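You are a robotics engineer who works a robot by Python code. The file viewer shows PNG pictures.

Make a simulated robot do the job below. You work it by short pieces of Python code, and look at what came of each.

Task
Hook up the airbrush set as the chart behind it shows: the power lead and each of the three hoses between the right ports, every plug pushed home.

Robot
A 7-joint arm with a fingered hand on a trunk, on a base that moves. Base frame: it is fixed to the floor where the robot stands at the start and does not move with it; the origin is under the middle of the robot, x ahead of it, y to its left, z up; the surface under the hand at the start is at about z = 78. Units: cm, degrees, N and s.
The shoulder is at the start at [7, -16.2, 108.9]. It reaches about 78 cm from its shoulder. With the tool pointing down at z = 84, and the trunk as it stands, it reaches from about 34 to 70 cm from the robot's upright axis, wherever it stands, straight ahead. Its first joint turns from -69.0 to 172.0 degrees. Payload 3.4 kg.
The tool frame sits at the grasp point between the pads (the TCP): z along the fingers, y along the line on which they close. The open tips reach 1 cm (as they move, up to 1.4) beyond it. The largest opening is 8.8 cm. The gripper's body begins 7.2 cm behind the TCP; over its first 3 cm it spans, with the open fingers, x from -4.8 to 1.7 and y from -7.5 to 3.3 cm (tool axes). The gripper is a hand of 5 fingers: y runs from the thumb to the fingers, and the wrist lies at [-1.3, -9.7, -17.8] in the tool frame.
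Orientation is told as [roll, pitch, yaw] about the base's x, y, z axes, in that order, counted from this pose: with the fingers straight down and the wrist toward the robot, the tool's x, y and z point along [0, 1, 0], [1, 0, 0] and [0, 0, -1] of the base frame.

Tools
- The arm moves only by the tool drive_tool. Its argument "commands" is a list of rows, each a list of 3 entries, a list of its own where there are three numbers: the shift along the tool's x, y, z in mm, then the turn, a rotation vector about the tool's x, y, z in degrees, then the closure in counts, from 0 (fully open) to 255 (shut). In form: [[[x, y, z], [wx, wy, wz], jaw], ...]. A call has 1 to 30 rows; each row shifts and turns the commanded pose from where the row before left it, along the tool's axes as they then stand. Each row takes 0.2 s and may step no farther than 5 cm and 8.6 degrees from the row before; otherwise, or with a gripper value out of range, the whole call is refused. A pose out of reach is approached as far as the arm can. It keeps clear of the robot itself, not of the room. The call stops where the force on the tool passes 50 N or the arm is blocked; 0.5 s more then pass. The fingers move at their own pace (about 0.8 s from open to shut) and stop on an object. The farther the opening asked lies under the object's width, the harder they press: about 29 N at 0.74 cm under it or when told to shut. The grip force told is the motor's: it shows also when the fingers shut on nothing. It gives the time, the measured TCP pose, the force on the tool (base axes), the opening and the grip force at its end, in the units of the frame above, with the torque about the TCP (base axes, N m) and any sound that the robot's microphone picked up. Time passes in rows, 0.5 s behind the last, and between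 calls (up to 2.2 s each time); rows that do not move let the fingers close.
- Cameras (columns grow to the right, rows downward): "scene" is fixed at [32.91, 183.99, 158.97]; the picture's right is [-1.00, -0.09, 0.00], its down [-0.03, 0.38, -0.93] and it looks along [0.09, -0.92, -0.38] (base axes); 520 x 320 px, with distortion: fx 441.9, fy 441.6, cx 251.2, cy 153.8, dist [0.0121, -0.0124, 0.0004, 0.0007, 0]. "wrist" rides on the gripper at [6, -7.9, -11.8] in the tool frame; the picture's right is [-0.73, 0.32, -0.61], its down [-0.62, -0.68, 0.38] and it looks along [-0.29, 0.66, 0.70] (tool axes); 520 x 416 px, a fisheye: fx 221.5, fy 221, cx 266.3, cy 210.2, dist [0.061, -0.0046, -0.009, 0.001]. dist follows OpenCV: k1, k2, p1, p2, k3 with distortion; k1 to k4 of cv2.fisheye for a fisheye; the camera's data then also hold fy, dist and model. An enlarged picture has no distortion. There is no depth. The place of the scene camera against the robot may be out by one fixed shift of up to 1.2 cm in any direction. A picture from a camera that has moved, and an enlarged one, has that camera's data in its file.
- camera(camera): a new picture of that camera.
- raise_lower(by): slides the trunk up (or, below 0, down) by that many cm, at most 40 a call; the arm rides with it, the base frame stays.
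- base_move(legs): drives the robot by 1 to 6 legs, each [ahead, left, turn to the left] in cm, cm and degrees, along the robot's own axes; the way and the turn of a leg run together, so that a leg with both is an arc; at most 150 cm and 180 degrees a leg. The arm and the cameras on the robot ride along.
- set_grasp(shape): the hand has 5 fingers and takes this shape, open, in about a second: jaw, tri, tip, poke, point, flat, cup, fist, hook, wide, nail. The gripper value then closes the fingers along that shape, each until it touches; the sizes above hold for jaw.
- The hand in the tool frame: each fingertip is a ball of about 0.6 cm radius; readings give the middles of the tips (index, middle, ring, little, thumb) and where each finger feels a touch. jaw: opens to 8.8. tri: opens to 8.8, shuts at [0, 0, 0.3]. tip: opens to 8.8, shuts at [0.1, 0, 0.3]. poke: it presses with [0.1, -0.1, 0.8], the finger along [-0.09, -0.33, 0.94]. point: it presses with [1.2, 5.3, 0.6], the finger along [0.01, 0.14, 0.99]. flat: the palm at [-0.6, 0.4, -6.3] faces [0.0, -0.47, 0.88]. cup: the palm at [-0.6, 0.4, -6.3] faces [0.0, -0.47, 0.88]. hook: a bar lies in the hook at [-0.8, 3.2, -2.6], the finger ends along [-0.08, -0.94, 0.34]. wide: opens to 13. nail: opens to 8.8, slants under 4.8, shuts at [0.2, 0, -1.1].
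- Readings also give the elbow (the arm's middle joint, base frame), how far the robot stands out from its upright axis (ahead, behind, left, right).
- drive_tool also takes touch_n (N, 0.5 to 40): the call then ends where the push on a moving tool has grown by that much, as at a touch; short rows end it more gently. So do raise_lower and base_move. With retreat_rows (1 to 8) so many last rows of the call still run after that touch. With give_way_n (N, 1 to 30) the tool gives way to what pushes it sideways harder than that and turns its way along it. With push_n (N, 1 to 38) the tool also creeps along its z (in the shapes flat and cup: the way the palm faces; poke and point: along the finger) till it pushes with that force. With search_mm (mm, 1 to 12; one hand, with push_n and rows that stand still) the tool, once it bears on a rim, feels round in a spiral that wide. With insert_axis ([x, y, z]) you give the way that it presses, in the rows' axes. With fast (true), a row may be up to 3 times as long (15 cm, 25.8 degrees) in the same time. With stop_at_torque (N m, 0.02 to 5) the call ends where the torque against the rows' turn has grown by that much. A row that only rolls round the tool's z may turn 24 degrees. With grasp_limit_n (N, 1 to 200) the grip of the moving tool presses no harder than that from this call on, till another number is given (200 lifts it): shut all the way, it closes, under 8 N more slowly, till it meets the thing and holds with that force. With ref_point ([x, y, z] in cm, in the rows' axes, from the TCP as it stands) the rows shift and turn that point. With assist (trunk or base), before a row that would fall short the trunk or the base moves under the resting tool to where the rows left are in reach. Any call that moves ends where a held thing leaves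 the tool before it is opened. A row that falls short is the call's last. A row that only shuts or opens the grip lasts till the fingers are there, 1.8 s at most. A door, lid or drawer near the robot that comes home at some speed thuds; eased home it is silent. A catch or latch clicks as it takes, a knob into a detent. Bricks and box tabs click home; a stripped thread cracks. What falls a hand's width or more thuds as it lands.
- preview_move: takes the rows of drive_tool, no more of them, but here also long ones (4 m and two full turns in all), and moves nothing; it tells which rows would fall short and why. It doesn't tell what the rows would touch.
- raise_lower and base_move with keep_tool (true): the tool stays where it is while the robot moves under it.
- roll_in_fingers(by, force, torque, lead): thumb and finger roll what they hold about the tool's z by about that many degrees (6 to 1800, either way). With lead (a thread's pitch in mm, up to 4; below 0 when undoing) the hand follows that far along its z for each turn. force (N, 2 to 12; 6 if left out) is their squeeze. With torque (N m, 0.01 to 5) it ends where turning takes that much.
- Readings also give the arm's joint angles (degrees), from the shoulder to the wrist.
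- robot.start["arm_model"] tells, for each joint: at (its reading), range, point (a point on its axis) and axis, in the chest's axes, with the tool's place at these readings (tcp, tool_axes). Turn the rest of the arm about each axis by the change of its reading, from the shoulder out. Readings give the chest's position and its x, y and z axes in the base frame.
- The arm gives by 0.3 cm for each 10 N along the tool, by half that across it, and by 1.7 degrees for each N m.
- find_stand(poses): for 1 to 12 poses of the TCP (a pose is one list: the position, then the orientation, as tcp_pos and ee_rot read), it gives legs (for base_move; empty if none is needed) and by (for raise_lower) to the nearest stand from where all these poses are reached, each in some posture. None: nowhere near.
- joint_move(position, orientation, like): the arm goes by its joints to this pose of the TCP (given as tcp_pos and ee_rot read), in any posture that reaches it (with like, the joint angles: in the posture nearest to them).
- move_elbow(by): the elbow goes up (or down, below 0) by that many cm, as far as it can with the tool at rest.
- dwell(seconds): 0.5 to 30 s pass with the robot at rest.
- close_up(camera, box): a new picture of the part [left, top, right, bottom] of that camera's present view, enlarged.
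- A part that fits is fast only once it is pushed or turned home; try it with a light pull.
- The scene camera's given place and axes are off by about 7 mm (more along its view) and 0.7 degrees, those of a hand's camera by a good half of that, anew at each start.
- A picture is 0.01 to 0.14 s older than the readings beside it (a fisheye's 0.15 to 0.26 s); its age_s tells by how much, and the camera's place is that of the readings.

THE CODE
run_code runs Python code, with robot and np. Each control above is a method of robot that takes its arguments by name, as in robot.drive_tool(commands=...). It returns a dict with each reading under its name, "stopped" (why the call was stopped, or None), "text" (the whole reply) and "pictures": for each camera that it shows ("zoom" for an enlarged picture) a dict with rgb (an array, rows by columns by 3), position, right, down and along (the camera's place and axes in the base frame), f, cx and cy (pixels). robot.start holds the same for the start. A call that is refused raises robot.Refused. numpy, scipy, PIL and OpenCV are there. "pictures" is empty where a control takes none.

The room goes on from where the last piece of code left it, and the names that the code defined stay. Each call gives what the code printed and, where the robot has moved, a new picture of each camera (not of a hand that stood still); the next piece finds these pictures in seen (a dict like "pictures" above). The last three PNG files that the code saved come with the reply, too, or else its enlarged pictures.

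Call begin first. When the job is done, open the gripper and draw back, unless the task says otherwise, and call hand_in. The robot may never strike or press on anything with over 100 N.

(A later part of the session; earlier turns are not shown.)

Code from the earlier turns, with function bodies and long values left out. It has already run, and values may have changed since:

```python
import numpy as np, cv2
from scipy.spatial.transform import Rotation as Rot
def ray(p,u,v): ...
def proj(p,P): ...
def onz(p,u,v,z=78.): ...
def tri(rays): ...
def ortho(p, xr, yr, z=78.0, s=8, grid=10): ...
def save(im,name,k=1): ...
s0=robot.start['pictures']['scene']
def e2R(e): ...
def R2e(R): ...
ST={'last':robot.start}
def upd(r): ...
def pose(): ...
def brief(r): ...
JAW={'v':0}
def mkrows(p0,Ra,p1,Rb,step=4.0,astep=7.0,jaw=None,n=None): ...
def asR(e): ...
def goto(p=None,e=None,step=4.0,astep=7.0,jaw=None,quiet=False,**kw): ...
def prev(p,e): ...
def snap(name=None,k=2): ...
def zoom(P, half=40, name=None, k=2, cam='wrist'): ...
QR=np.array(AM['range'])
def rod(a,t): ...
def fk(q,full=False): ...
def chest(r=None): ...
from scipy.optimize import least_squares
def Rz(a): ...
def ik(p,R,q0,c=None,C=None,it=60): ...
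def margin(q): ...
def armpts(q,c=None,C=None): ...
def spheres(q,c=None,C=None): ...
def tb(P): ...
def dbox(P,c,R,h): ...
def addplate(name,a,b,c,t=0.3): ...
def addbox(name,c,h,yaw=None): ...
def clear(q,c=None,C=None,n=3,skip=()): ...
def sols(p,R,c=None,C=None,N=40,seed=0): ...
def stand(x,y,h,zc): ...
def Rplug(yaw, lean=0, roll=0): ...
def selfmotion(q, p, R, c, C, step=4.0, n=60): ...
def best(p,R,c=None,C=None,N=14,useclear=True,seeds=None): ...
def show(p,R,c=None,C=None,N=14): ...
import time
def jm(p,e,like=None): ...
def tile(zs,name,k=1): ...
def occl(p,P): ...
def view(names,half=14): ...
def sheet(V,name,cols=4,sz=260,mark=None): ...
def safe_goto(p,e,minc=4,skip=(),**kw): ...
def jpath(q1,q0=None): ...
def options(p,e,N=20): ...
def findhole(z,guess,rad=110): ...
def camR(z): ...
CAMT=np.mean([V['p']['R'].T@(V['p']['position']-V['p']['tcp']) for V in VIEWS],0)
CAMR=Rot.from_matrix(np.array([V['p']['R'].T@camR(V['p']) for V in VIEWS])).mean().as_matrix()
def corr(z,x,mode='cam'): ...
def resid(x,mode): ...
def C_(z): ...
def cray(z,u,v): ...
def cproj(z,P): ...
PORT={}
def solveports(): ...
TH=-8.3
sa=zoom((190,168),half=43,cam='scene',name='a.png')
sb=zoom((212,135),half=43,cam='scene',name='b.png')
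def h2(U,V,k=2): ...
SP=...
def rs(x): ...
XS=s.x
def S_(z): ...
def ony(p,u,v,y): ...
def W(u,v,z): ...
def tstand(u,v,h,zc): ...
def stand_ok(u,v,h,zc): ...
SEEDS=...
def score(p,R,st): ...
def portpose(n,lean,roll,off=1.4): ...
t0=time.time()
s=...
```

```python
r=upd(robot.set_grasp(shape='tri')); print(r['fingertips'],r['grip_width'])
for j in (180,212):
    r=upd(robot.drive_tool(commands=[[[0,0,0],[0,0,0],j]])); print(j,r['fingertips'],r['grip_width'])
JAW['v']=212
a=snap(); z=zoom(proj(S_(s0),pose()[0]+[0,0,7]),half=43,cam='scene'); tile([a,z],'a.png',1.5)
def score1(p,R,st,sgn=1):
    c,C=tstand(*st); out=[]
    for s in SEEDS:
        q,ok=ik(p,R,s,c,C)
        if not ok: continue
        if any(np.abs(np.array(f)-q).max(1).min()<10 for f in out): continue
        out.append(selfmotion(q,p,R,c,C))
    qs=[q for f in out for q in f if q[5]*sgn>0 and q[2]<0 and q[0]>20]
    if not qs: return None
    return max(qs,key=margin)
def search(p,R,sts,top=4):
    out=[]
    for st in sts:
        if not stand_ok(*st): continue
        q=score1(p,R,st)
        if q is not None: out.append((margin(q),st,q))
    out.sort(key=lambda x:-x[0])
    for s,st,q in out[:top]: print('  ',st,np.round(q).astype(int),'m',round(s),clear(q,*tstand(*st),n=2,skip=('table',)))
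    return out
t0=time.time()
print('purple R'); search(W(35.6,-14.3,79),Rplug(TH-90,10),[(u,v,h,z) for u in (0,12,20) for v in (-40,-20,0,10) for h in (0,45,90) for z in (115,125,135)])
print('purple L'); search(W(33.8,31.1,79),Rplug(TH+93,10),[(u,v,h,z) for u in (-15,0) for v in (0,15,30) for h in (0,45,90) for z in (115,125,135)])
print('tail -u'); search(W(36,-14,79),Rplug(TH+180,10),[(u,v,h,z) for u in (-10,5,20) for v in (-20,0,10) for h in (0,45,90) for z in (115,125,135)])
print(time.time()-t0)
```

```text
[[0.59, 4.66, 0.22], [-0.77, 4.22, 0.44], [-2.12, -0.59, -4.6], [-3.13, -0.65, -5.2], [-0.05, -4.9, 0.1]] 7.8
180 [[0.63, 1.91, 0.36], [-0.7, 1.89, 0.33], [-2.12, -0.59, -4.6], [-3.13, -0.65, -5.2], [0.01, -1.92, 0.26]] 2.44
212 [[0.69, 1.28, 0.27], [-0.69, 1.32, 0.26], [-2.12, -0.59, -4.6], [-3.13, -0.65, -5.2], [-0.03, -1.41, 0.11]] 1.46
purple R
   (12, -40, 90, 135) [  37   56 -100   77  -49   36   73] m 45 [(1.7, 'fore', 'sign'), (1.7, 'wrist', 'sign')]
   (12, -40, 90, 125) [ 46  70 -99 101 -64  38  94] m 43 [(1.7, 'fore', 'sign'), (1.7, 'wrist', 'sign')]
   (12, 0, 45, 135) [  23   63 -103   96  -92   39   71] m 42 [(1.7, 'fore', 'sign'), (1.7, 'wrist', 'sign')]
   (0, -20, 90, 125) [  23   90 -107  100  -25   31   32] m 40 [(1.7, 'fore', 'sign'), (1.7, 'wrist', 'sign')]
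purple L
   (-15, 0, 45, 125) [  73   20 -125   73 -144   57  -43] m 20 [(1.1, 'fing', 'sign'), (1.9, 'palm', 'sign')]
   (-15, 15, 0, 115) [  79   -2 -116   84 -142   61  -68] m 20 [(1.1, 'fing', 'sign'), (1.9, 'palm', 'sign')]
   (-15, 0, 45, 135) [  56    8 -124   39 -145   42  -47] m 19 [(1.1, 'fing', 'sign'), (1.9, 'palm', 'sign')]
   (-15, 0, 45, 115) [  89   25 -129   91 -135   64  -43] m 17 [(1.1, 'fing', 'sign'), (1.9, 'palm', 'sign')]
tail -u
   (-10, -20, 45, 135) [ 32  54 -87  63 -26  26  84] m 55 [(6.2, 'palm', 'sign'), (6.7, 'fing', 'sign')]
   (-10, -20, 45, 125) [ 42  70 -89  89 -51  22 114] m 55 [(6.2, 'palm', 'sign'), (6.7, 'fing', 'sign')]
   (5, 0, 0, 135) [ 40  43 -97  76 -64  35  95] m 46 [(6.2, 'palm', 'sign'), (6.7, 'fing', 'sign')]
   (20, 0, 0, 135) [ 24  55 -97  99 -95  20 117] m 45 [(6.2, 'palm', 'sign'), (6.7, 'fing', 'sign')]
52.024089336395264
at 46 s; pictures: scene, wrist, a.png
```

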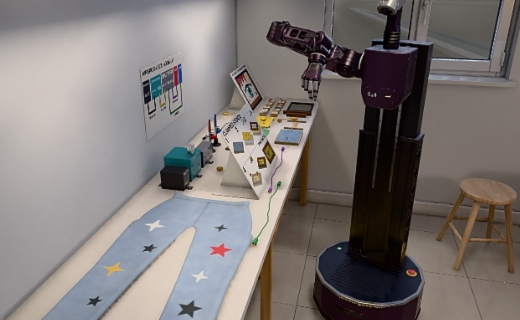

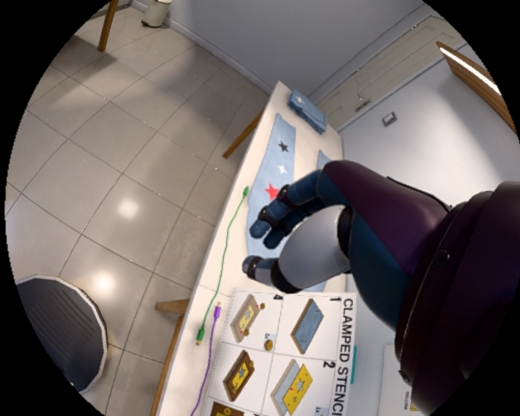

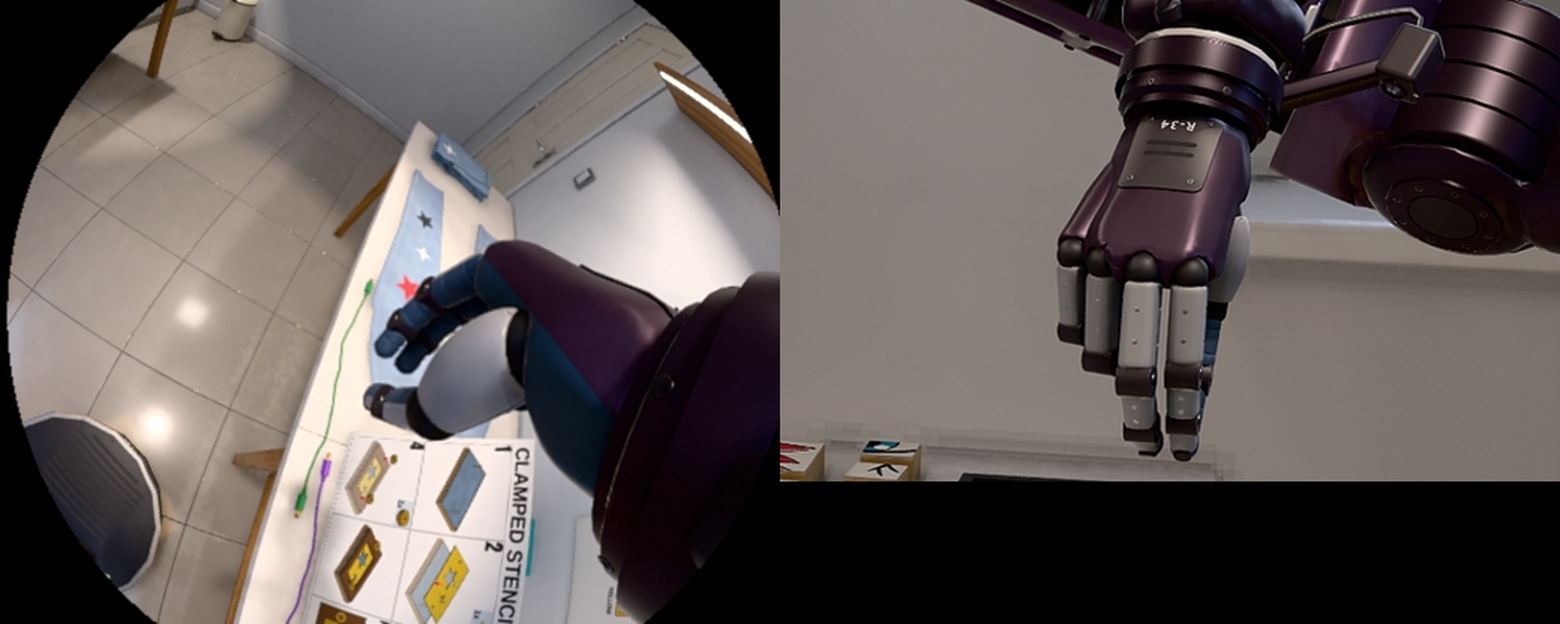

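```python
def where():
    x,y,h=ST['last']['robot x, y, heading']; t=tb([x,y,0]); return t[0],t[1],h-TH,ST['last']['chest position'][2]
def base_to(u,v,h,**kw):
    x,y,hd=ST['last']['robot x, y, heading']; d=Rz(hd).T@(W(u,v,0)-[x,y,0]); dh=(h+TH-hd+180)%360-180
    legs=[]
    if np.hypot(d[0],d[1])>0.5: legs.append([float(d[0]),float(d[1]),0])
    if abs(dh)>1: legs.append([0,0,float(dh)])
    r=upd(robot.base_move(legs=legs,**kw)); brief(r); print('   stand',np.round(where(),1)); return r
def trunk_to(z,**kw):
    r=upd(robot.raise_lower(by=float(z-ST['last']['chest position'][2]),**kw)); brief(r); return r
def rep(name,p,R,st):
    q=score1(p,R,st)
    print(name,st,None if q is None else (np.round(q).astype(int),'m',round(margin(q)),clear(q,*tstand(*st),n=2,skip=('table','splitter','comp','batt'))))
for s3 in [(12,0,45),(16,2,35),(20,3,30)]:
    for z in (115,125): rep('pick',W(35.6,-14.3,79),Rplug(TH-90,6),s3+(z,))
    rep('high',W(40,-12,128),Rplug(TH,40,20),s3+(144,))
    rep('high-v',W(36,10,128),Rplug(TH-60,40,20),s3+(144,))
    rep('red',*portpose('red',6,25),s3+(125,)); rep('wide',*portpose('wide',6,25),s3+(125,))
    rep('tail',W(36,-14,79),Rplug(TH+180,6),s3+(125,))
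```

```text
pick (12, 0, 45, 115) (array([  81,  101, -140,  139,  -97,   62,   77]), 'm', 5, [(2.9, 'wrist', 'sign'), (3.0, 'fore', 'sign')])
pick (12, 0, 45, 125) (array([  46,   79, -123,  120,  -98,   38,   78]), 'm', 24, [(2.9, 'wrist', 'sign'), (3.0, 'fore', 'sign')])
high (12, 0, 45, 144) None
high-v (12, 0, 45, 144) (array([ 130,    6, -131,  129,  -36,   68,  113]), 'm', 13, [(29.0, 'fing', 'sign'), (30.5, 'thumb', 'sign')])
red (12, 0, 45, 125) (array([  84,   81, -125,  105, -113,   62,   -7]), 'm', 19, [(3.0, 'thumb', 'red'), (3.1, 'flange', 'red')])
wide (12, 0, 45, 125) (array([  81,   62, -126,   97, -108,   59,    2]), 'm', 21, [(4.2, 'palm', 'red'), (5.5, 'fore', 'sign')])
tail (12, 0, 45, 125) (array([  25,   85, -126,  116,   86,   32,  -48]), 'm', 21, [(6.3, 'palm', 'sign'), (6.8, 'fing', 'sign')])
pick (16, 2, 35, 115) (array([  79,   90, -143,  143, -104,   60,   85]), 'm', 1, [(2.9, 'wrist', 'sign'), (3.0, 'fore', 'sign')])
pick (16, 2, 35, 125) (array([  47,   73, -123,  124, -107,   45,   84]), 'm', 20, [(2.9, 'wrist', 'sign'), (3.0, 'fore', 'sign')])
high (16, 2, 35, 144) None
high-v (16, 2, 35, 144) (array([ 133,   -7, -123,  128,  -31,   64,  112]), 'm', 16, [(29.0, 'fing', 'sign'), (30.5, 'thumb', 'sign')])
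red (16, 2, 35, 125) (array([  84,   72, -125,  111, -117,   64,   -1]), 'm', 17, [(3.0, 'thumb', 'red'), (3.1, 'flange', 'red')])
wide (16, 2, 35, 125) (array([  81,   53, -126,  102, -113,   62,    8]), 'm', 19, [(4.2, 'palm', 'red'), (5.6, 'fing', 'red')])
tail (16, 2, 35, 125) (array([  22,   85, -120,  119,   88,   24,  -58]), 'm', 25, [(6.3, 'palm', 'sign'), (6.8, 'fing', 'sign')])
pick (20, 3, 30, 115) None
pick (20, 3, 30, 125) (array([  49,   68, -130,  127, -117,   45,   93]), 'm', 17, [(2.9, 'wrist', 'sign'), (3.0, 'fore', 'sign')])
high (20, 3, 30, 144) None
high-v (20, 3, 30, 144) (array([ 124,  -11, -111,  128,  -36,   69,  127]), 'm', 12, [(28.3, 'upper', 'wall'), (28.8, 'fore', 'wall')])
red (20, 3, 30, 125) (array([  88,   67, -132,  118, -121,   65,    6]), 'm', 15, [(3.0, 'thumb', 'red'), (3.1, 'flange', 'red')])
wide (20, 3, 30, 125) (array([  81,   48, -127,  109, -117,   65,   15]), 'm', 16, [(4.2, 'palm', 'red'), (5.6, 'fing', 'red')])
tail (20, 3, 30, 125) (array([  21,   82, -121,  121,   94,   24,  -69]), 'm', 23, [(6.3, 'palm', 'sign'), (6.8, 'fing', 'sign')])
at 46 s; pictures: none, as the robot has not moved
```

```python
def follow(q,way,c,C,ds=3.0,da=8.,verbose=False):
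    # way: list of (p,R); greedy margin-keeping along the path
    worst=(margin(q),0); wc=(99,)
    for i in range(len(way)-1):
        (p0,Ra),(p1,Rb)=way[i],way[i+1]; rv=Rot.from_matrix(Ra.T@Rb).as_rotvec()
        n=int(max(1,np.ceil(np.linalg.norm(p1-p0)/ds),np.ceil(np.degrees(np.linalg.norm(rv))/da)))
        for s in np.linspace(0,1,n+1)[1:]:
            p=p0+(p1-p0)*s; R=Ra@Rot.from_rotvec(rv*s).as_matrix()
            q,ok=ik(p,R,q,c,C,it=20)
            if not ok: return (-1,i),wc,q
            q=max(selfmotion(q,p,R,c,C,step=2.5,n=2),key=lambda x:-np.sum(np.exp(-np.minimum(x-QR[:,0],QR[:,1]-x)/10)))
            worst=min(worst,(margin(q),i))
        cl=clear(q,c,C,1,skip=('table','splitter','comp','batt'))[0]; wc=min(wc,cl)
        if verbose: print('    ',i,np.round(q).astype(int),round(margin(q)),cl)
    return worst,wc,q
def evalstands(way,sts,top=6):
    out=[]
    for st in sts:
        if not stand_ok(*st): continue
        q=score1(*way[0],st)
        if q is None: continue
        w,wc,qe=follow(q,way,*tstand(*st)); out.append((w,st,q,wc))
    out.sort(key=lambda x:-x[0][0])
    for w,st,q,wc in out[:top]: print('  ',st,np.round(q).astype(int),'worst',round(w[0]),'seg',w[1],wc)
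    return out
way=[(W(35.6,-14.3,79),Rplug(TH-90,6)),(W(35,-16,92),Rplug(TH-90,6)),(W(36,-42,104),Rplug(TH-70,10,10)),(W(56,-20,98),Rplug(TH-10,10,25)),(W(60,-8,88),Rplug(TH,6,25)),portpose('red',6,25)]
t0=time.time()
evalstands(way,[(u,v,h,z) for u in (8,16) for v in (-25,-12,0) for h in (20,45,70) for z in (125,133)])
print(time.time()-t0)
```

```text
(16, 0, 45, 133) [  23   65 -109  106 -104   32   81] worst 6 seg 1 (2.4, 'fore', 'sign')
   (8, -12, 70, 133) [  22   71 -105   99  -65   22   59] worst 3 seg 1 (2.3, 'wrist', 'sign')
   (8, -25, 20, 125) [  69   12 -121   84  -66   59   81] worst -1 seg 1 (7.6, 'wrist', 'sign')
   (8, -25, 20, 133) [  57    6 -121   63  -66   59   69] worst -1 seg 1 (7.6, 'wrist', 'sign')
   (8, -25, 45, 125) [  63   44 -114  101  -76   51   90] worst -1 seg 1 (7.6, 'wrist', 'sign')
   (8, -25, 45, 133) [  51   36 -111   83  -74   49   78] worst -1 seg 1 (7.6, 'wrist', 'sign')
13.601618528366089
at 46 s; pictures: none, as the robot has not moved
```

```python
dz=18
way=[(W(35.6,-14.3,79),Rplug(TH-90,6)),(W(35,-20,101-dz),Rplug(TH-90,6)),(W(36,-30,103-dz),Rplug(TH-45,10,15)),(W(37,-44,103-dz),Rplug(TH-20,15,25)),(W(50,-28,103-dz),Rplug(TH,10,25)),(W(56,-12,103-dz),Rplug(TH,6,25))]
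evalstands(way,[(u,v,h,z) for u in (-2,6) for v in (-35,-22,-10) for h in (20,45,70) for z in (118,125)])
way=[(W(56,-12,85),Rplug(TH,6,25)),portpose('red',6,25)]
evalstands(way,[(u,v,h,z) for u in (6,14) for v in (-22,-10,0) for h in (20,45,70) for z in (118,125)])
```

```text
(-2, -22, 45, 125) [  71   48 -123   87  -58   56   65] worst 8 seg 1 (2.4, 'fore', 'sign')
   (-2, -22, 20, 125) [  74   12 -130   66  -48   65   57] worst 7 seg 2 (2.4, 'wrist', 'sign')
   (-2, -10, 20, 125) [  76   32 -131   83  -59   62   55] worst 7 seg 1 (2.4, 'fore', 'sign')
   (-2, -35, 45, 125) [  73   24 -127   62  -41   61   61] worst 6 seg 2 (2.4, 'wrist', 'sign')
   (-2, -10, 45, 118) [  82   74 -128  109  -69   63   65] worst 5 seg 1 (2.4, 'fore', 'sign')
   (-2, -10, 45, 125) [  64   67 -120   96  -68   56   59] worst 4 seg 2 (2.4, 'fore', 'sign')
   (6, 0, 70, 125) [  28  108 -111  110 -129   21   16] worst 34 seg 0 (3.0, 'thumb', 'red')
   (6, -10, 70, 125) [  59  106 -118  115 -120   47    7] worst 29 seg 0 (3.0, 'thumb', 'red')
   (6, 0, 70, 118) [  20  121 -102  118 -114   21    0] worst 26 seg 0 (3.0, 'thumb', 'red')
   (6, -10, 70, 118) [  59  117 -105  123 -112   58   -2] worst 21 seg 0 (3.0, 'thumb', 'red')
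   (6, 0, 20, 125) [  86   56 -127  103 -113   62   -9] worst 18 seg 0 (3.0, 'thumb', 'red')
   (6, -10, 20, 125) [  87   38 -128   98 -107   63    1] worst 17 seg 0 (3.0, 'thumb', 'red')
at 46 s; pictures: none, as the robot has not moved
```

```python
way=[(W(35.6,-14.3,79),Rplug(TH-90,6)),(W(35,-17,83),Rplug(TH-90,6,30)),(W(36,-30,83),Rplug(TH-45,6,30)),(W(37,-44,83),Rplug(TH-10,6,30)),(W(50,-28,83),Rplug(TH,6,30)),(W(56,-12,84),Rplug(TH,6,25)),portpose('red',6,25)]
o=evalstands(way,[(u,v,h,z) for u in (0,8) for v in (-22,-10,0) for h in (25,50,75) for z in (120,126)])
follow(o[0][2],way,*tstand(*o[0][1]),verbose=True)
```

```text
(0, 0, 25, 126) [  70   55 -127   93  -71   61   52] worst 19 seg 0 (2.4, 'fore', 'sign')
   (0, -10, 25, 126) [  72   40 -127   89  -65   59   61] worst 16 seg 5 (2.4, 'fore', 'sign')
   (8, 0, 25, 126) [  59   61 -120  108  -87   58   68] worst 7 seg 0 (2.4, 'fore', 'sign')
   (8, -10, 25, 126) [  63   44 -120  105  -83   57   79] worst 6 seg 2 (2.4, 'fore', 'sign')
   (8, -22, 25, 126) [  68   22 -123   91  -69   54   82] worst 5 seg 2 (2.4, 'fore', 'sign')
   (8, 0, 75, 120) [  23   97 -128  120  -20   11   -1] worst 5 seg 0 (2.1, 'fore', 'sign')
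     0 [  59   75 -113  125 -125   60   91] 19 (11.1, 'fing', 'sign')
     1 [  13   94  -78  117 -130   42   29] 27 (23.8, 'fore', 'sign')
     2 [  2  98 -81  89 -85  11 -57] 49 (35.6, 'palm', 'eye')
     3 [  37   83  -80   91 -110   48  -43] 33 (16.2, 'cam', 'blue')
     4 [  77   57 -117   87 -108   60  -22] 21 (2.4, 'fore', 'sign')
     5 [  78   36 -119   52  -88   61  -42] 20 (3.0, 'thumb', 'red')
at 46 s; pictures: none, as the robot has not moved
```

```python
base_to(0,-3,25)
trunk_to(140)
Pp=W(35.6,-17,104); Rp=Rplug(TH-90,6)
q=score1(Pp,Rp,where()); print(q,margin(q),jpath(q))
```

```text
t 49.4 stop None pos [42.22, -5.75, 118.08] rot [0.2, 0.3, 27.1] F [-0.1, 0.0, 0.4] T [0.0, 0.01, 0.02] w 1.44 ff 0.1
   q [135.7, 60.9, -113.5, 137.7, 83.2, -70.6, 68.5] elb [30.56, -36.99, 136.03] base [-0.41, -2.92, 17.1] chest [-0.25, -3.12, 124.56]
   stand [  0.   -2.9  25.4 124.6]
t 51.9 stop None pos [42.26, -5.84, 133.44] rot [0.2, 0.4, 27.1] F [-0.5, -0.9, 0.3] T [0.01, 0.01, -0.01] w 1.44 ff 0.0
   q [135.2, 61.0, -113.1, 137.9, 82.9, -70.8, 68.6] elb [30.87, -37.34, 151.64] base [-0.41, -2.92, 17.1] chest [-0.31, -3.19, 139.96]
[  92.82418547   65.03656678 -134.85769774  111.46589401  -69.71463275
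   70.09290769   60.22325309] 10.907092310593072 (14.1, 'flange', 'sign')
at 52 s; pictures: scene, wrist
```

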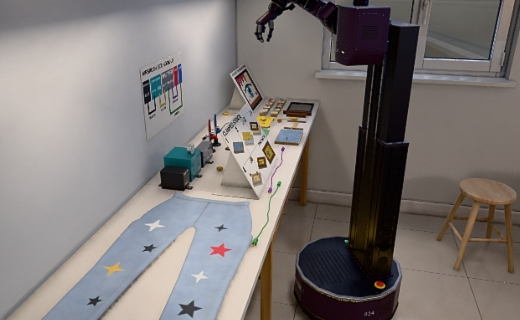

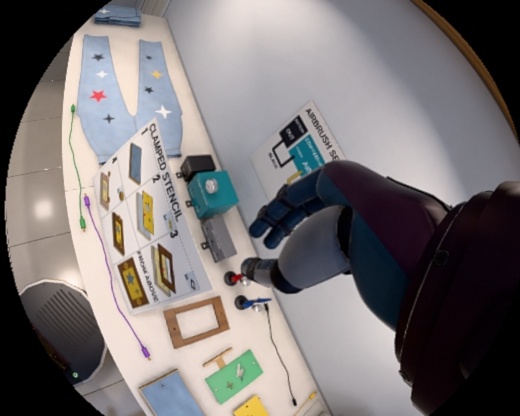

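```python
trunk_to(144)
Pp=W(35.6,-22,106); q=score1(Pp,Rp,where()); w=jpath(q); print(np.round(q),w)
assert w[0]>12
jm(Pp,Rp,like=q)
p=snap('a.png')
```

```text
t 53.0 stop None pos [42.28, -5.97, 137.36] rot [0.2, 0.4, 27.1] F [0.0, -0.5, 0.1] T [0.01, -0.02, -0.01] w 1.44 ff 0.1
   q [136.1, 60.9, -113.5, 137.6, 83.6, -70.6, 68.2] elb [30.76, -37.29, 155.79] base [-0.41, -2.92, 17.1] chest [-0.27, -3.21, 143.77]
[  92.   71. -138.  108.  -73.   70.   52.] (15.2, 'thumb', 'sign')
t 56.6 stop None pos [31.97, -27.0, 105.93] rot [5.9, 0.0, 171.7] F [0.2, 0.7, 0.0] T [0.0, 0.0, -0.01] w 1.44 ff 0.1
   q [104.2, 71.1, -147.8, 112.6, -70.5, 70.8, 53.9] elb [30.88, -40.11, 141.84] base [-0.41, -2.92, 17.1] chest [-0.27, -3.26, 141.29]
at 57 s; pictures: scene, wrist, a.png
```

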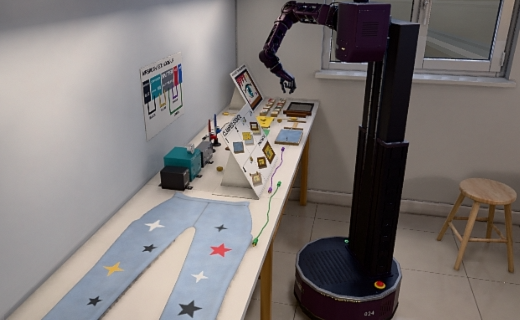

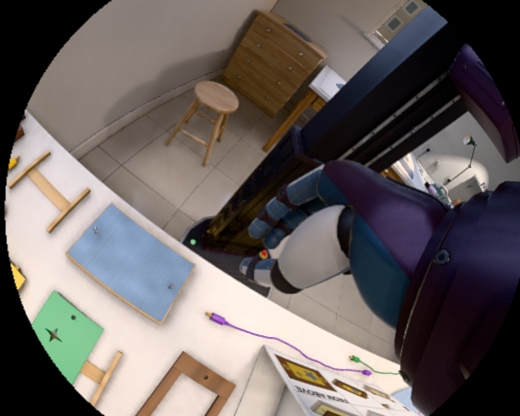

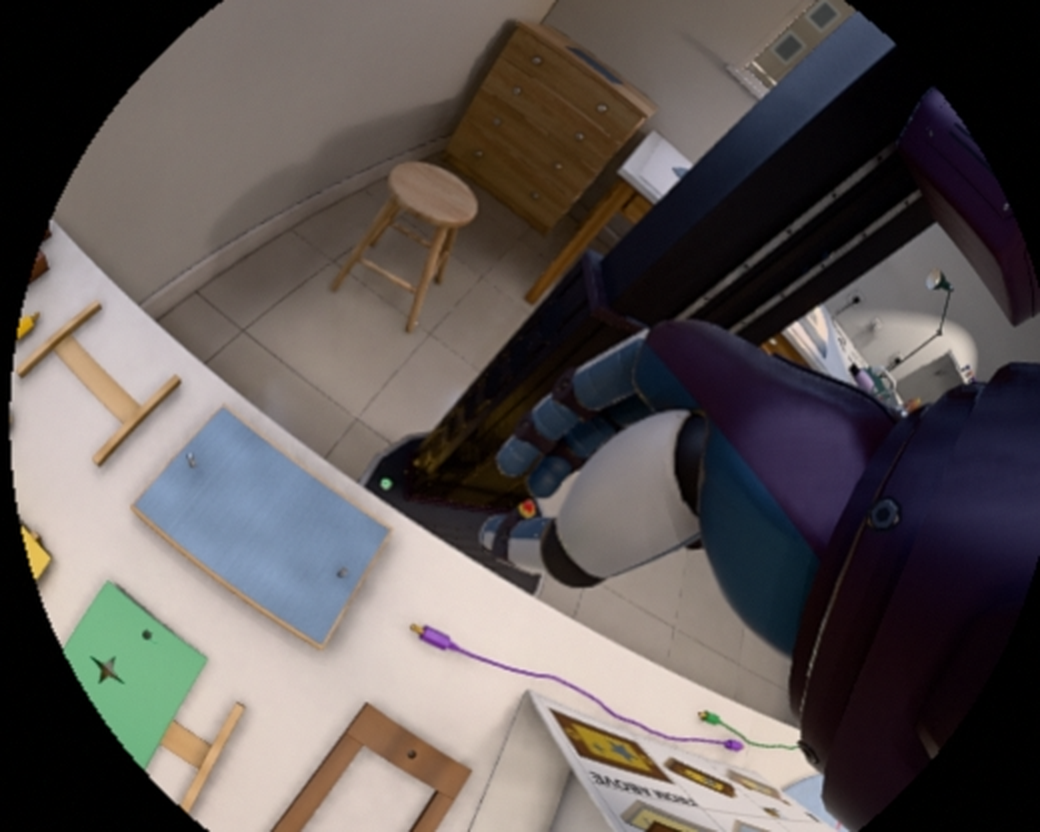

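```python
trunk_to(126)
z1=zoom([33.2,-19.3,78.7],half=26)
r=safe_goto(W(35.6,-16,84),Rp,minc=2.5,skip=('table',),jaw=170)
z2=zoom([33.2,-19.3,78.7],half=36)
tile([z1,z2],'a.png',1.2); print(clear(ST['last']['joint angles'],skip=('table',)))
```

```text
t 58.7 stop None pos [31.97, -26.96, 90.73] rot [5.7, 0.1, 171.6] F [-0.4, 0.1, 0.7] T [-0.02, 0.01, -0.02] w 1.44 ff 0.0
   q [102.5, 71.7, -145.5, 112.5, -71.1, 71.6, 54.2] elb [30.3, -40.4, 126.19] base [-0.4, -2.92, 17.1] chest [-0.16, -3.16, 126.08]
t 60.4 stop None pos [32.92, -20.99, 83.93] rot [6.0, -0.1, 171.7] F [-0.3, -1.0, 1.2] T [-0.01, 0.02, 0.0] w 2.84 ff 0.1
   q [80.0, 58.6, -129.7, 103.5, -71.5, 64.5, 59.2] elb [34.94, -35.41, 120.52] base [-0.41, -2.92, 17.1] chest [-0.14, -3.24, 125.36]
[(5.0, 'fore', 'sign'), (5.0, 'wrist', 'sign'), (6.4, 'flange', 'sign')]
at 60 s; pictures: scene, wrist, a.png
```

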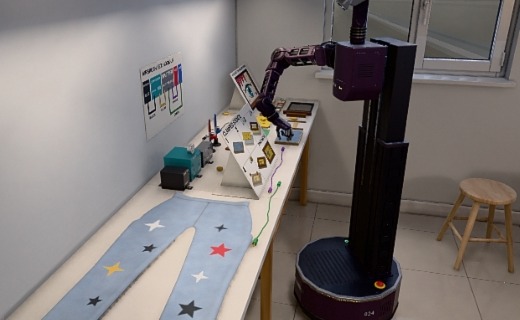

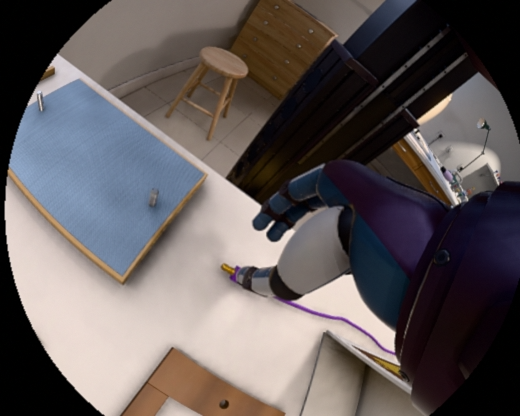

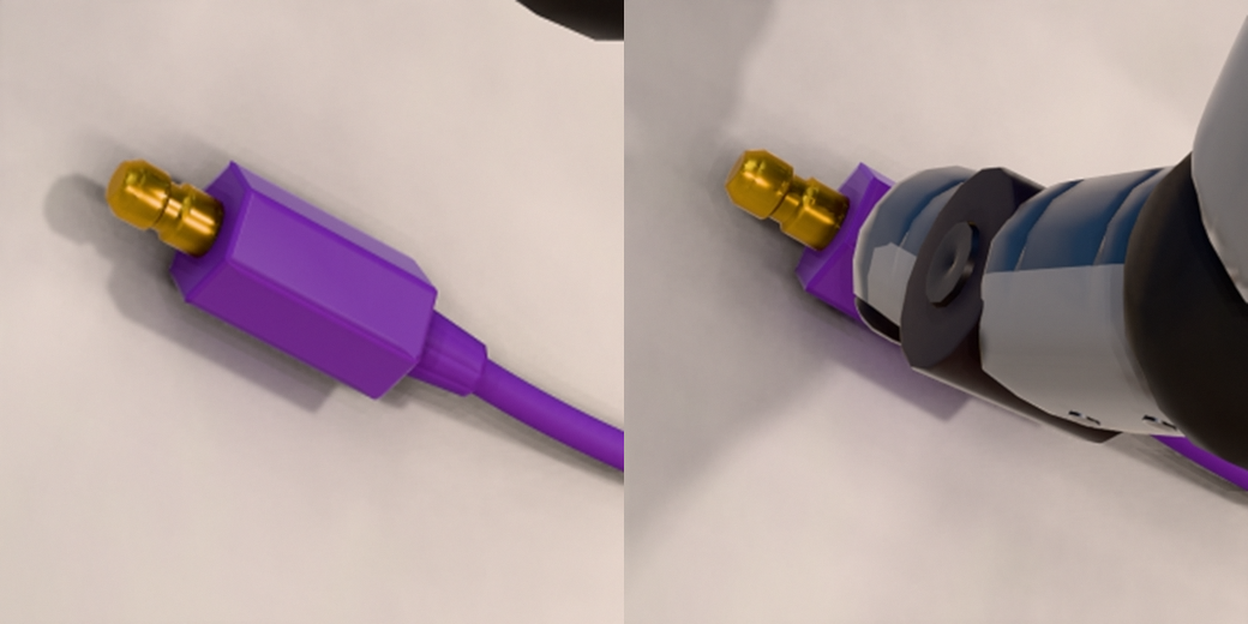

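```python
def plugR(yaw,pitch=0,roll=0): return Rz(yaw)@Rot.from_euler('y',-pitch,degrees=True).as_matrix()@Rot.from_euler('x',roll,degrees=True).as_matrix()
def hexv(k,Rr): a=np.radians(60*k); return np.array([0,Rr*np.cos(a),Rr*np.sin(a)])   # k=0: plug's left, 1,2: top, 3: right
obs=[(z1,(232,162),3,0),(z1,(245,186),2,0),(z1,(228,258),1,0),(z1,(187,303),0,0),(z1,(171,270),5,0),(z1,(413,259),3,1),(z1,(436,293),2,1),(z1,(417,360),1,1),(z1,(378,398),0,1),
     (z2,(862-624,162),3,0),(z2,(795-624,272),5,0),(z2,(806-624,292),0,0)]
def rp(x):
    P=x[:3]; R=plugR(x[3],x[4],x[5]); out=[]
    for z,uv,k,rear in obs:
        out.append(cproj(z,P+R@(hexv(k,x[6])-[x[7]*rear,0,0]))-h2(*uv,1.2))
    out.append(cproj(z1,P+R@[x[8],0,0])-h2(116,184,1.2)); out.append(cproj(z2,P+R@[x[8],0,0])-h2(733-624,175,1.2))
    return np.concatenate(out)
s=least_squares(rp,[33,-20.5,78.7,-98,0,0,0.8,2.6,1.3]); print(np.round(s.x,2),np.round(s.fun,1))
def rp2(x): return np.r_[rp(x)[:18],rp(x)[-4:-2],100*(x[2]-x[6]*0.866-78.0)]
s=least_squares(rp2,s.x); print(np.round(s.x,2),np.round(s.fun,1))
```

```text
[ 33.01 -20.5   78.45 -95.19  -0.48   0.21   0.75   2.54   1.22] [-1.7  0.1  2.1  2.8 -2.5  2.3 -1.8 -0.4 -1.8  1.6  1.   0.1  0.3 -3.9
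  0.9 -0.2 -0.8  1.4 -1.   2.5  1.8 -0.5  1.4 -1.5 -1.5 -1.1  3.7 -3.1]
[ 33.05 -20.58  78.63 -95.49  -0.42   0.52   0.73   2.52   1.19] [-1.   0.6  2.6  2.6 -1.7  1.  -0.8 -1.9 -0.7  0.8  0.8  1.3 -0.  -3.3
  0.7 -0.5 -0.6  0.8  0.8 -1.5 -0. ]
at 60 s; pictures: none, as the robot has not moved
```

```python
PR,PL,PP=0.75,2.53,1.21
def drawplug(z,P,R,col=(0,255,0),cam=None,pp=None,k=1):
    cam=cam or C_(z); im=np.ascontiguousarray(z['rgb'].copy())
    if k!=1: im=cv2.resize(im,None,fx=k,fy=k,interpolation=cv2.INTER_CUBIC)
    def px(v): return tuple(int(round(((a+0.5)*k-0.5)*16)) for a in proj(cam,P+R@np.array(v,float)))
    for i in range(6):
        a,b=hexv(i,PR),hexv(i+1,PR); r=np.array([PL,0,0])
        for u,v in [(a,b),(a-r,b-r),(a,a-r)]: cv2.line(im,px(u),px(v),col,1,cv2.LINE_AA,4)
    cv2.line(im,px([0,0,0]),px([pp or PP,0,0]),(255,0,0),1,cv2.LINE_AA,4)
    return im
def dirv(yaw): return Rz(yaw)@np.array([1.,0,0])
front=np.array([33.02,-20.53,78.55]); yaw=-95.3
Rg=Rplug(yaw,6); G=front-1.5*dirv(yaw)
r=safe_goto([G[0],G[1],81.0],Rg,minc=2,skip=('table',),step=1.5)
r=goto([G[0],G[1],80.0],Rg,step=0.5)
z=zoom(front,half=40); save(drawplug(z,front,plugR(yaw),k=2),'a.png')
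print(r['fingertips'],clear(r['joint angles'],skip=('table',)))
```

```text
t 61.5 stop None pos [33.43, -18.9, 81.0] rot [6.1, 0.2, 174.7] F [-0.3, -0.6, -0.6] T [0.0, -0.02, 0.0] w 2.84 ff 0.1
   q [72.6, 52.9, -124.8, 98.0, -73.6, 64.3, 58.7] elb [36.11, -33.13, 117.95] base [-0.4, -2.92, 17.1] chest [-0.17, -3.01, 125.61]
t 62.4 stop None pos [32.96, -19.2, 80.2] rot [6.2, -0.5, 174.7] F [0.6, 1.1, 0.2] T [0.05, -0.02, -0.03] w 2.84 ff 0.1
   q [71.1, 52.3, -124.7, 96.6, -73.3, 63.7, 57.7] elb [36.19, -32.5, 117.36] base [-0.41, -2.92, 17.1] chest [-0.18, -3.01, 125.61]
[[0.67, 2.04, 0.28], [-0.71, 1.98, 0.27], [-2.12, -0.59, -4.6], [-3.13, -0.65, -5.2], [0.01, -2.08, 0.19]] [(2.1, 'fore', 'sign'), (2.1, 'wrist', 'sign'), (3.6, 'flange', 'sign')]
at 62 s; pictures: scene, wrist, a.png
```

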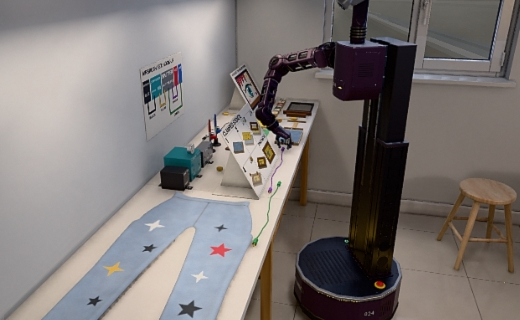

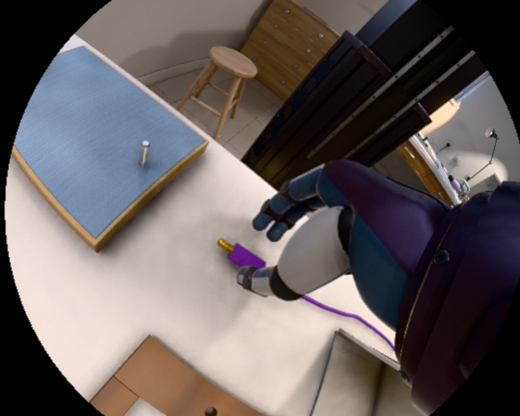

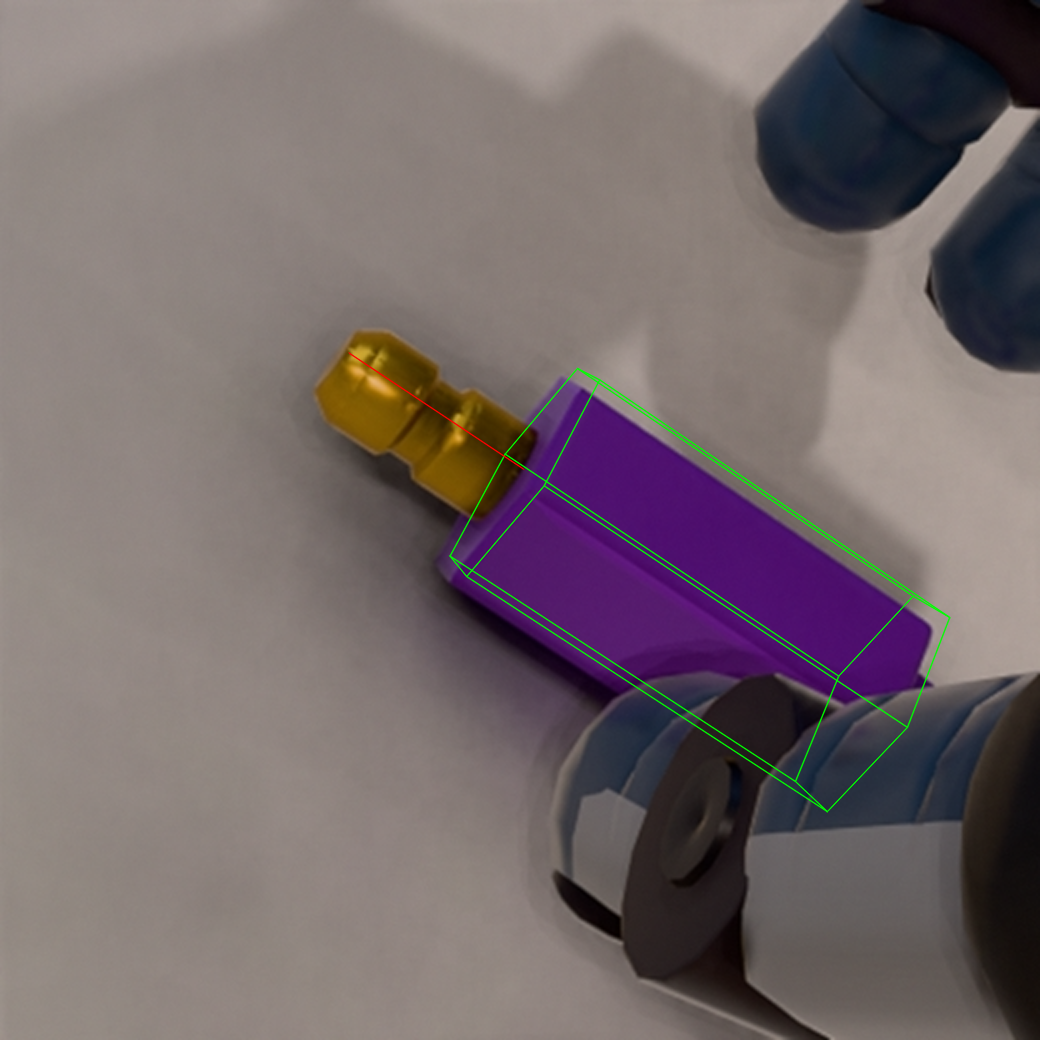

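```python
EST={}
def meas(r=None):
    r=r or ST['last']; return np.array(r['tcp_pos'],float),e2R(r['ee_rot'])
def blend(p,R,pm,Rm,g):
    return p+g*(pm-p),R@Rot.from_rotvec(g*Rot.from_matrix(R.T@Rm).as_rotvec()).as_matrix()
def campose():
    z=robot.camera(camera='wrist')['pictures']['wrist']; R=camR(z)@CAMR.T
    return np.array(z['position'])-R@CAMT,R
def reset_est():
    pm,Rm=meas(); EST['p'],EST['R']=blend(pm,Rm,*campose(),0.5); EST['n']=2.
def upd(r,pred=None):
    if 'tcp_pos' not in r: return r
    ST['last']=r; pm,Rm=meas(r)
    if pred is None or r['stopped'] or np.linalg.norm(pred[0]-pm)>0.55 or np.degrees(Rot.from_matrix(pred[1].T@Rm).magnitude())>1.5: reset_est()
    else:
        pm,Rm=blend(pm,Rm,*campose(),0.5)
        EST['n']=min(EST['n']+2,7); EST['p'],EST['R']=blend(pred[0],pred[1],pm,Rm,2/EST['n'])
    return r
def pose(): return EST['p'].copy(),EST['R'].copy()
def apply_rows(rows):
    p,R=pose()
    for sft,rv,j in rows: p=p+R@np.array(sft)/10; R=R@Rot.from_rotvec(np.radians(rv)).as_matrix()
    return p,R
def drive(rows,**kw):
    pred=apply_rows(rows); far=np.linalg.norm(pred[0]-EST['p'])>6
    r=robot.drive_tool(commands=rows,**kw)
    if far: EST['n']=1.
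    return upd(r,None if ('push_n' in kw or 'give_way_n' in kw or 'assist' in kw) else pred)
def goto(p=None,e=None,step=4.0,astep=7.0,jaw=None,quiet=False,**kw):
    p0,Ra=pose()
    p1=p0 if p is None else np.array(p,float); Rb=Ra if e is None else asR(e)
    if jaw is not None: JAW['v']=jaw
    rows=mkrows(p0,Ra,p1,Rb,step,astep)
    while rows:
        r=drive(rows[:30],**kw); rows=rows[30:]
        if r['stopped']: break
    if not quiet or r['stopped']: brief(r)
    return r
def grip(j,n=1,**kw):
    JAW['v']=j; return drive([[[0,0,0],[0,0,0],j]]*n,**kw)
reset_est(); print(pose()[0],campose()[0],G)
r=goto([G[0],G[1],79.5],Rg,step=0.5)
r=goto([G[0],G[1],78.3],Rg,step=0.15,touch_n=3); print(r['text']); print(pose()[0])
```

```text
[ 32.77776545 -19.18636863  80.1369945 ] [ 32.59553089 -19.17273726  80.073989  ] [ 33.15855588 -19.03641295  78.55      ]
t 63.3 stop None pos [33.28, -18.84, 79.39] rot [5.9, 0.0, 174.7] F [0.1, 0.5, -0.3] T [0.03, -0.01, -0.01] w 2.84 ff 0.0
   q [70.1, 51.3, -124.4, 94.5, -73.2, 63.1, 56.8] elb [36.42, -32.34, 116.89] base [-0.41, -2.92, 17.1] chest [-0.18, -3.02, 125.61]
t 64.7 stop stopped in row 4: the force on the tool changed by as much as was asked; the commanded pose now lies on the row's line, as far along as the tool got pos [33.43, -18.99, 79.04] rot [6.0, -0.1, 174.8] F [-0.1, -0.1, 0.3] T [0.02, 0.03, -0.03] w 2.81 ff 0.0
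   q [69.6, 51.1, -124.3, 94.1, -73.2, 62.8, 56.5] elb [35.87, -32.14, 116.74] base [-0.41, -2.92, 17.1] chest [-0.18, -3.02, 125.61]
clock: 64.7
tcp_pos: [33.43, -18.99, 79.04]
ee_rot: [6.0, -0.1, 174.8]
contact_force: [-0.1, -0.1, 0.3]
wrist_torque: [0.02, 0.03, -0.03]
grip_width: 2.81
finger_force: 0.0
shape: tri
fingertips: [[0.67, 2.04, 0.28], [-0.71, 1.98, 0.27], [-2.12, -0.59, -4.6], [-3.13, -0.65, -5.2], [0.01, -2.08, 0.19]]
touch: [-, [-1.1, 1.88, 1.01], -, -, -]
joint angles: [69.6, 51.1, -124.3, 94.1, -73.2, 62.8, 56.5]
elbow: [35.87, -32.14, 116.74]
joints allow a turn about the tool's z of: [80.0, -100.0]
trunk travel left (down, up): [-74.2, 19.8]
robot x, y, heading: [-0.41, -2.92, 17.1]
stands out: [43.5, 26.1, 26.1, 46.5]
chest position: [-0.18, -3.02, 125.61]
chest axes: [[0.9559, 0.2938, -0.0005], [-0.2938, 0.9559, 0.0019], [0.0011, -0.0017, 1.0]]
stopped in row 4: the force on the tool changed by as much as was asked; the commanded pose now lies on the row's line, as far along as the tool got
[ 33.27204723 -19.0878711   79.12434212]
at 65 s; pictures: scene, wrist
```

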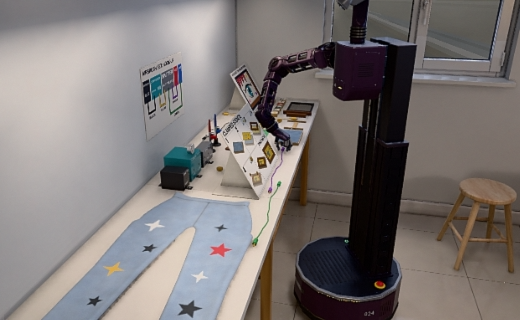

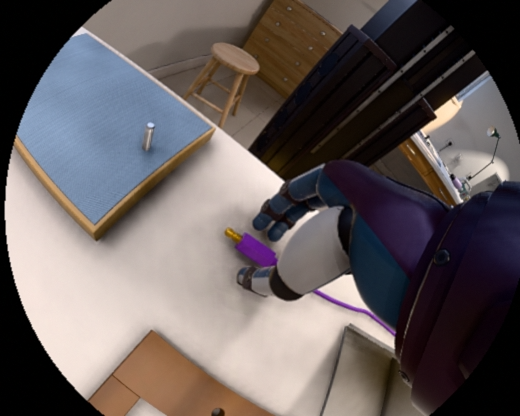

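```python
def tell(r): print('w',r['grip_width'],'ff',r['finger_force'],'F',r['contact_force'],'tips',[r['fingertips'][i] for i in (0,1,4)],'touch',r.get('touch'),[l for l in r['text'].split('\n') if 'sound' in l or 'heard' in l])
r=grip(255,2,grasp_limit_n=6); tell(r)
a=zoom(pose()[0]+dirv(yaw)*0.8,half=40)
r=grip(255,2,grasp_limit_n=200); tell(r)
b=zoom(pose()[0]+dirv(yaw)*0.8,half=40)
tile([a,b],'a.png',1.2)
```

```text
w 0.9 ff 6.0 F [0.1, -0.2, 0.6] tips [[0.85, 0.96, 0.41], [-0.57, 1.02, 0.32], [0.04, -1.05, 0.18]] touch [[0.78, 0.62, 0.27], [-0.71, 0.58, 0.34], None, None, [-0.01, -0.73, 0.28]] []
w 0.53 ff 28.8 F [0.4, 1.1, 1.0] tips [[0.89, 0.77, 0.34], [-0.63, 0.97, 0.31], [-0.05, -0.99, 0.16]] touch [[0.8, 0.49, 0.29], [-0.64, 0.71, 0.15], None, None, [-0.03, -0.67, 0.2]] []
at 67 s; pictures: scene, wrist, a.png
```

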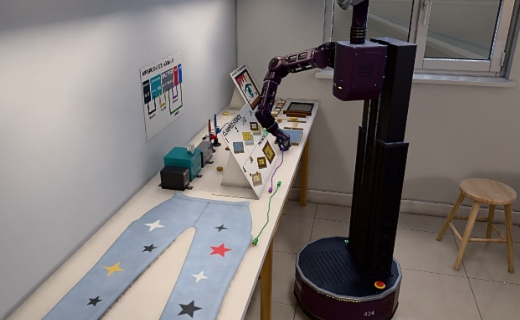

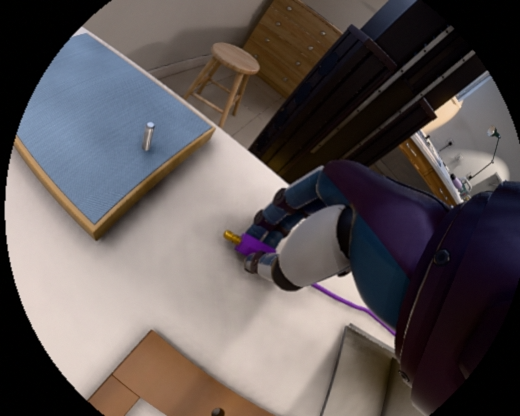

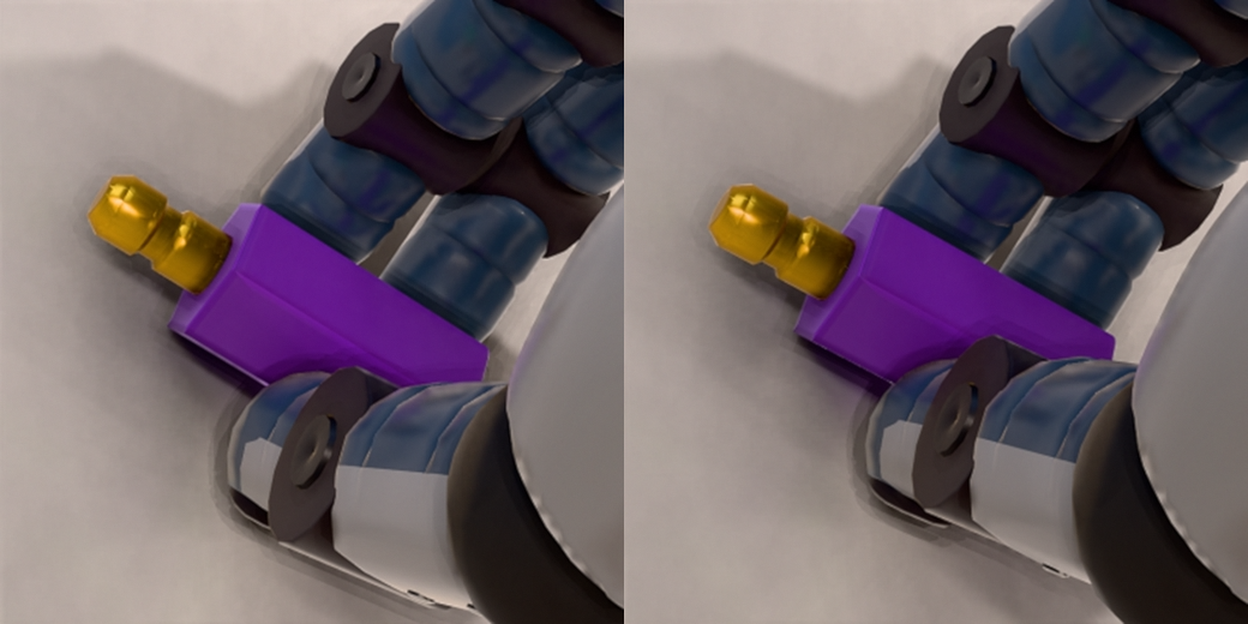

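```python
p0,R0_=pose()
r=goto(p0+W(0,-1.5,3),None,step=0.8); tell(r)
r=safe_goto(W(35,-19,86),Rplug(TH-90,6,30),minc=2,skip=('table',),step=2,astep=5); tell(r)
p0,Rn=pose()
b=zoom(p0+Rn@[0.8,0,0.4],half=40); s1=zoom(proj(S_(s0),p0),half=43,cam='scene')
tile([b,s1],'a.png',1.2)
```

```text
t 68.9 stop None pos [33.01, -20.41, 82.05] rot [6.0, 0.1, 174.8] F [1.1, -1.1, 0.3] T [-0.01, -0.01, -0.01] w 0.53 ff 29.4
   q [73.9, 56.6, -124.7, 100.6, -74.6, 65.7, 58.1] elb [35.32, -34.74, 118.9] base [-0.41, -2.92, 17.1] chest [-0.19, -3.03, 125.61]
w 0.53 ff 29.4 F [1.1, -1.1, 0.3] tips [[0.89, 0.77, 0.34], [-0.63, 0.97, 0.31], [0.01, -1.0, 0.17]] touch [[0.79, 0.5, 0.24], [-0.75, 0.8, 0.27], None, None, [-0.01, -0.6, 0.21]] []
t 70.8 stop None pos [31.86, -23.85, 86.04] rot [5.9, 30.1, 171.6] F [-0.2, 0.3, 0.2] T [0.01, 0.01, 0.0] w 0.53 ff 28.9
   q [74.4, 75.9, -123.9, 132.3, -122.2, 63.6, 94.1] elb [28.02, -42.05, 121.07] base [-0.41, -2.92, 17.1] chest [-0.21, -3.16, 125.27]
w 0.53 ff 28.9 F [-0.2, 0.3, 0.2] tips [[0.7, 0.92, 0.44], [-0.57, 0.67, 0.17], [0.27, -1.11, 0.2]] touch [[0.74, 0.63, 0.31], [-0.72, 0.38, 0.24], None, None, [0.29, -0.64, 0.18]] []
at 71 s; pictures: scene, wrist, a.png
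```

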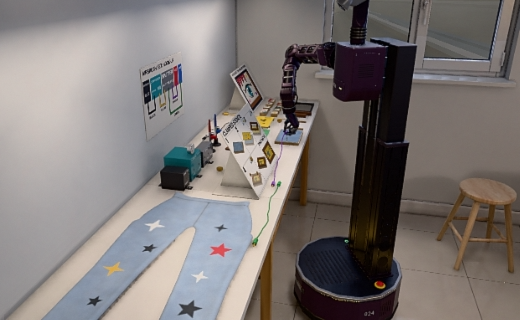

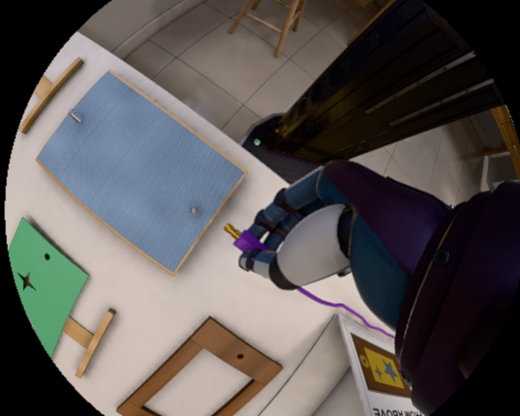

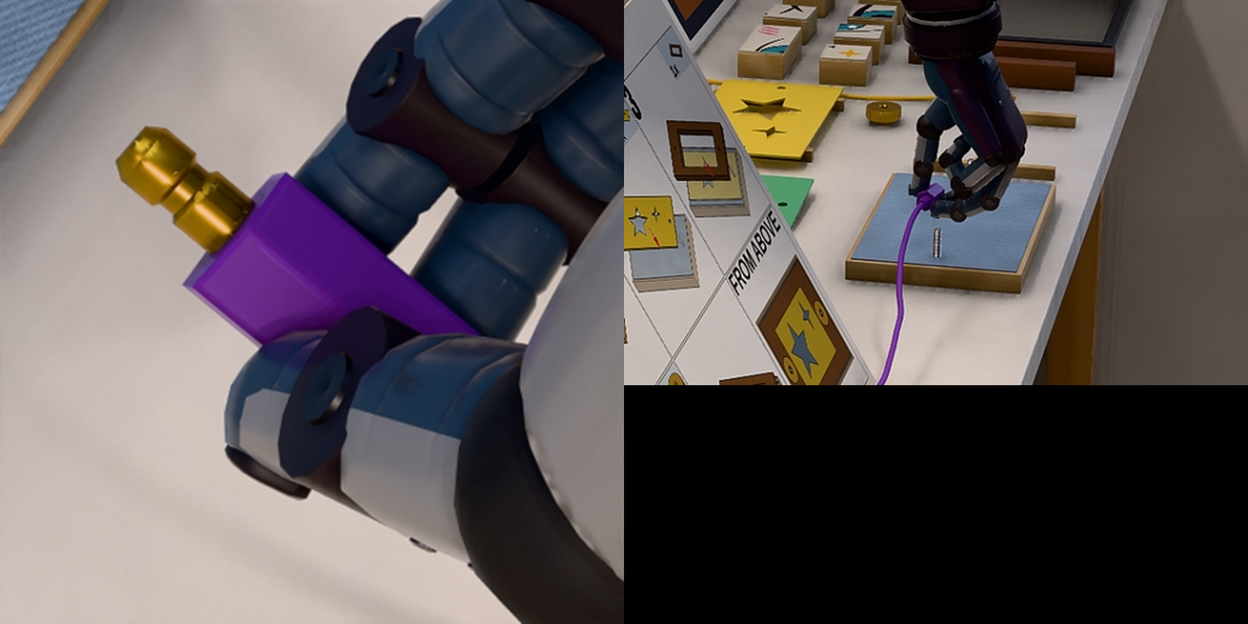

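```python
r=grip(255,2,grasp_limit_n=14); tell(r)
a=zoom(p0+Rn@[0.8,0,0.4],half=40)
for i in range(3):
    r=upd(robot.dwell(seconds=1.5),pose()); tell(r)
b=zoom(p0+Rn@[0.8,0,0.4],half=40)
tile([a,b],'a.png',1.2)
```

```text
w 0.59 ff 15.0 F [0.3, 0.3, -0.2] tips [[0.82, 0.83, 0.27], [-0.71, 0.95, 0.38], [-0.12, -1.15, 0.26]] touch [[0.82, 0.46, 0.3], [-0.73, 0.73, 0.36], None, None, [-0.14, -0.66, 0.24]] []
w 0.65 ff 14.1 F [-0.2, -0.2, -0.3] tips [[0.69, 0.86, 0.35], [-0.71, 0.95, 0.38], [-0.08, -1.04, 0.25]] touch [[0.71, 0.48, 0.29], [-0.71, 0.66, 0.3], None, None, [0.02, -0.67, 0.27]] []
w 0.65 ff 14.1 F [-0.8, 0.0, -0.2] tips [[0.69, 0.86, 0.35], [-0.71, 0.95, 0.38], [-0.08, -1.04, 0.25]] touch [[0.67, 0.57, 0.26], [-0.69, 0.57, 0.29], None, None, [-0.01, -0.71, 0.36]] []
w 0.7 ff 13.7 F [0.2, 0.0, -0.5] tips [[0.82, 1.06, 0.42], [-0.71, 0.95, 0.38], [0.09, -1.16, 0.23]] touch [[0.8, 0.57, 0.29], [-0.66, 0.68, 0.29], None, None, [0.12, -0.72, 0.35]] []
at 76 s; pictures: scene, wrist, a.png
```

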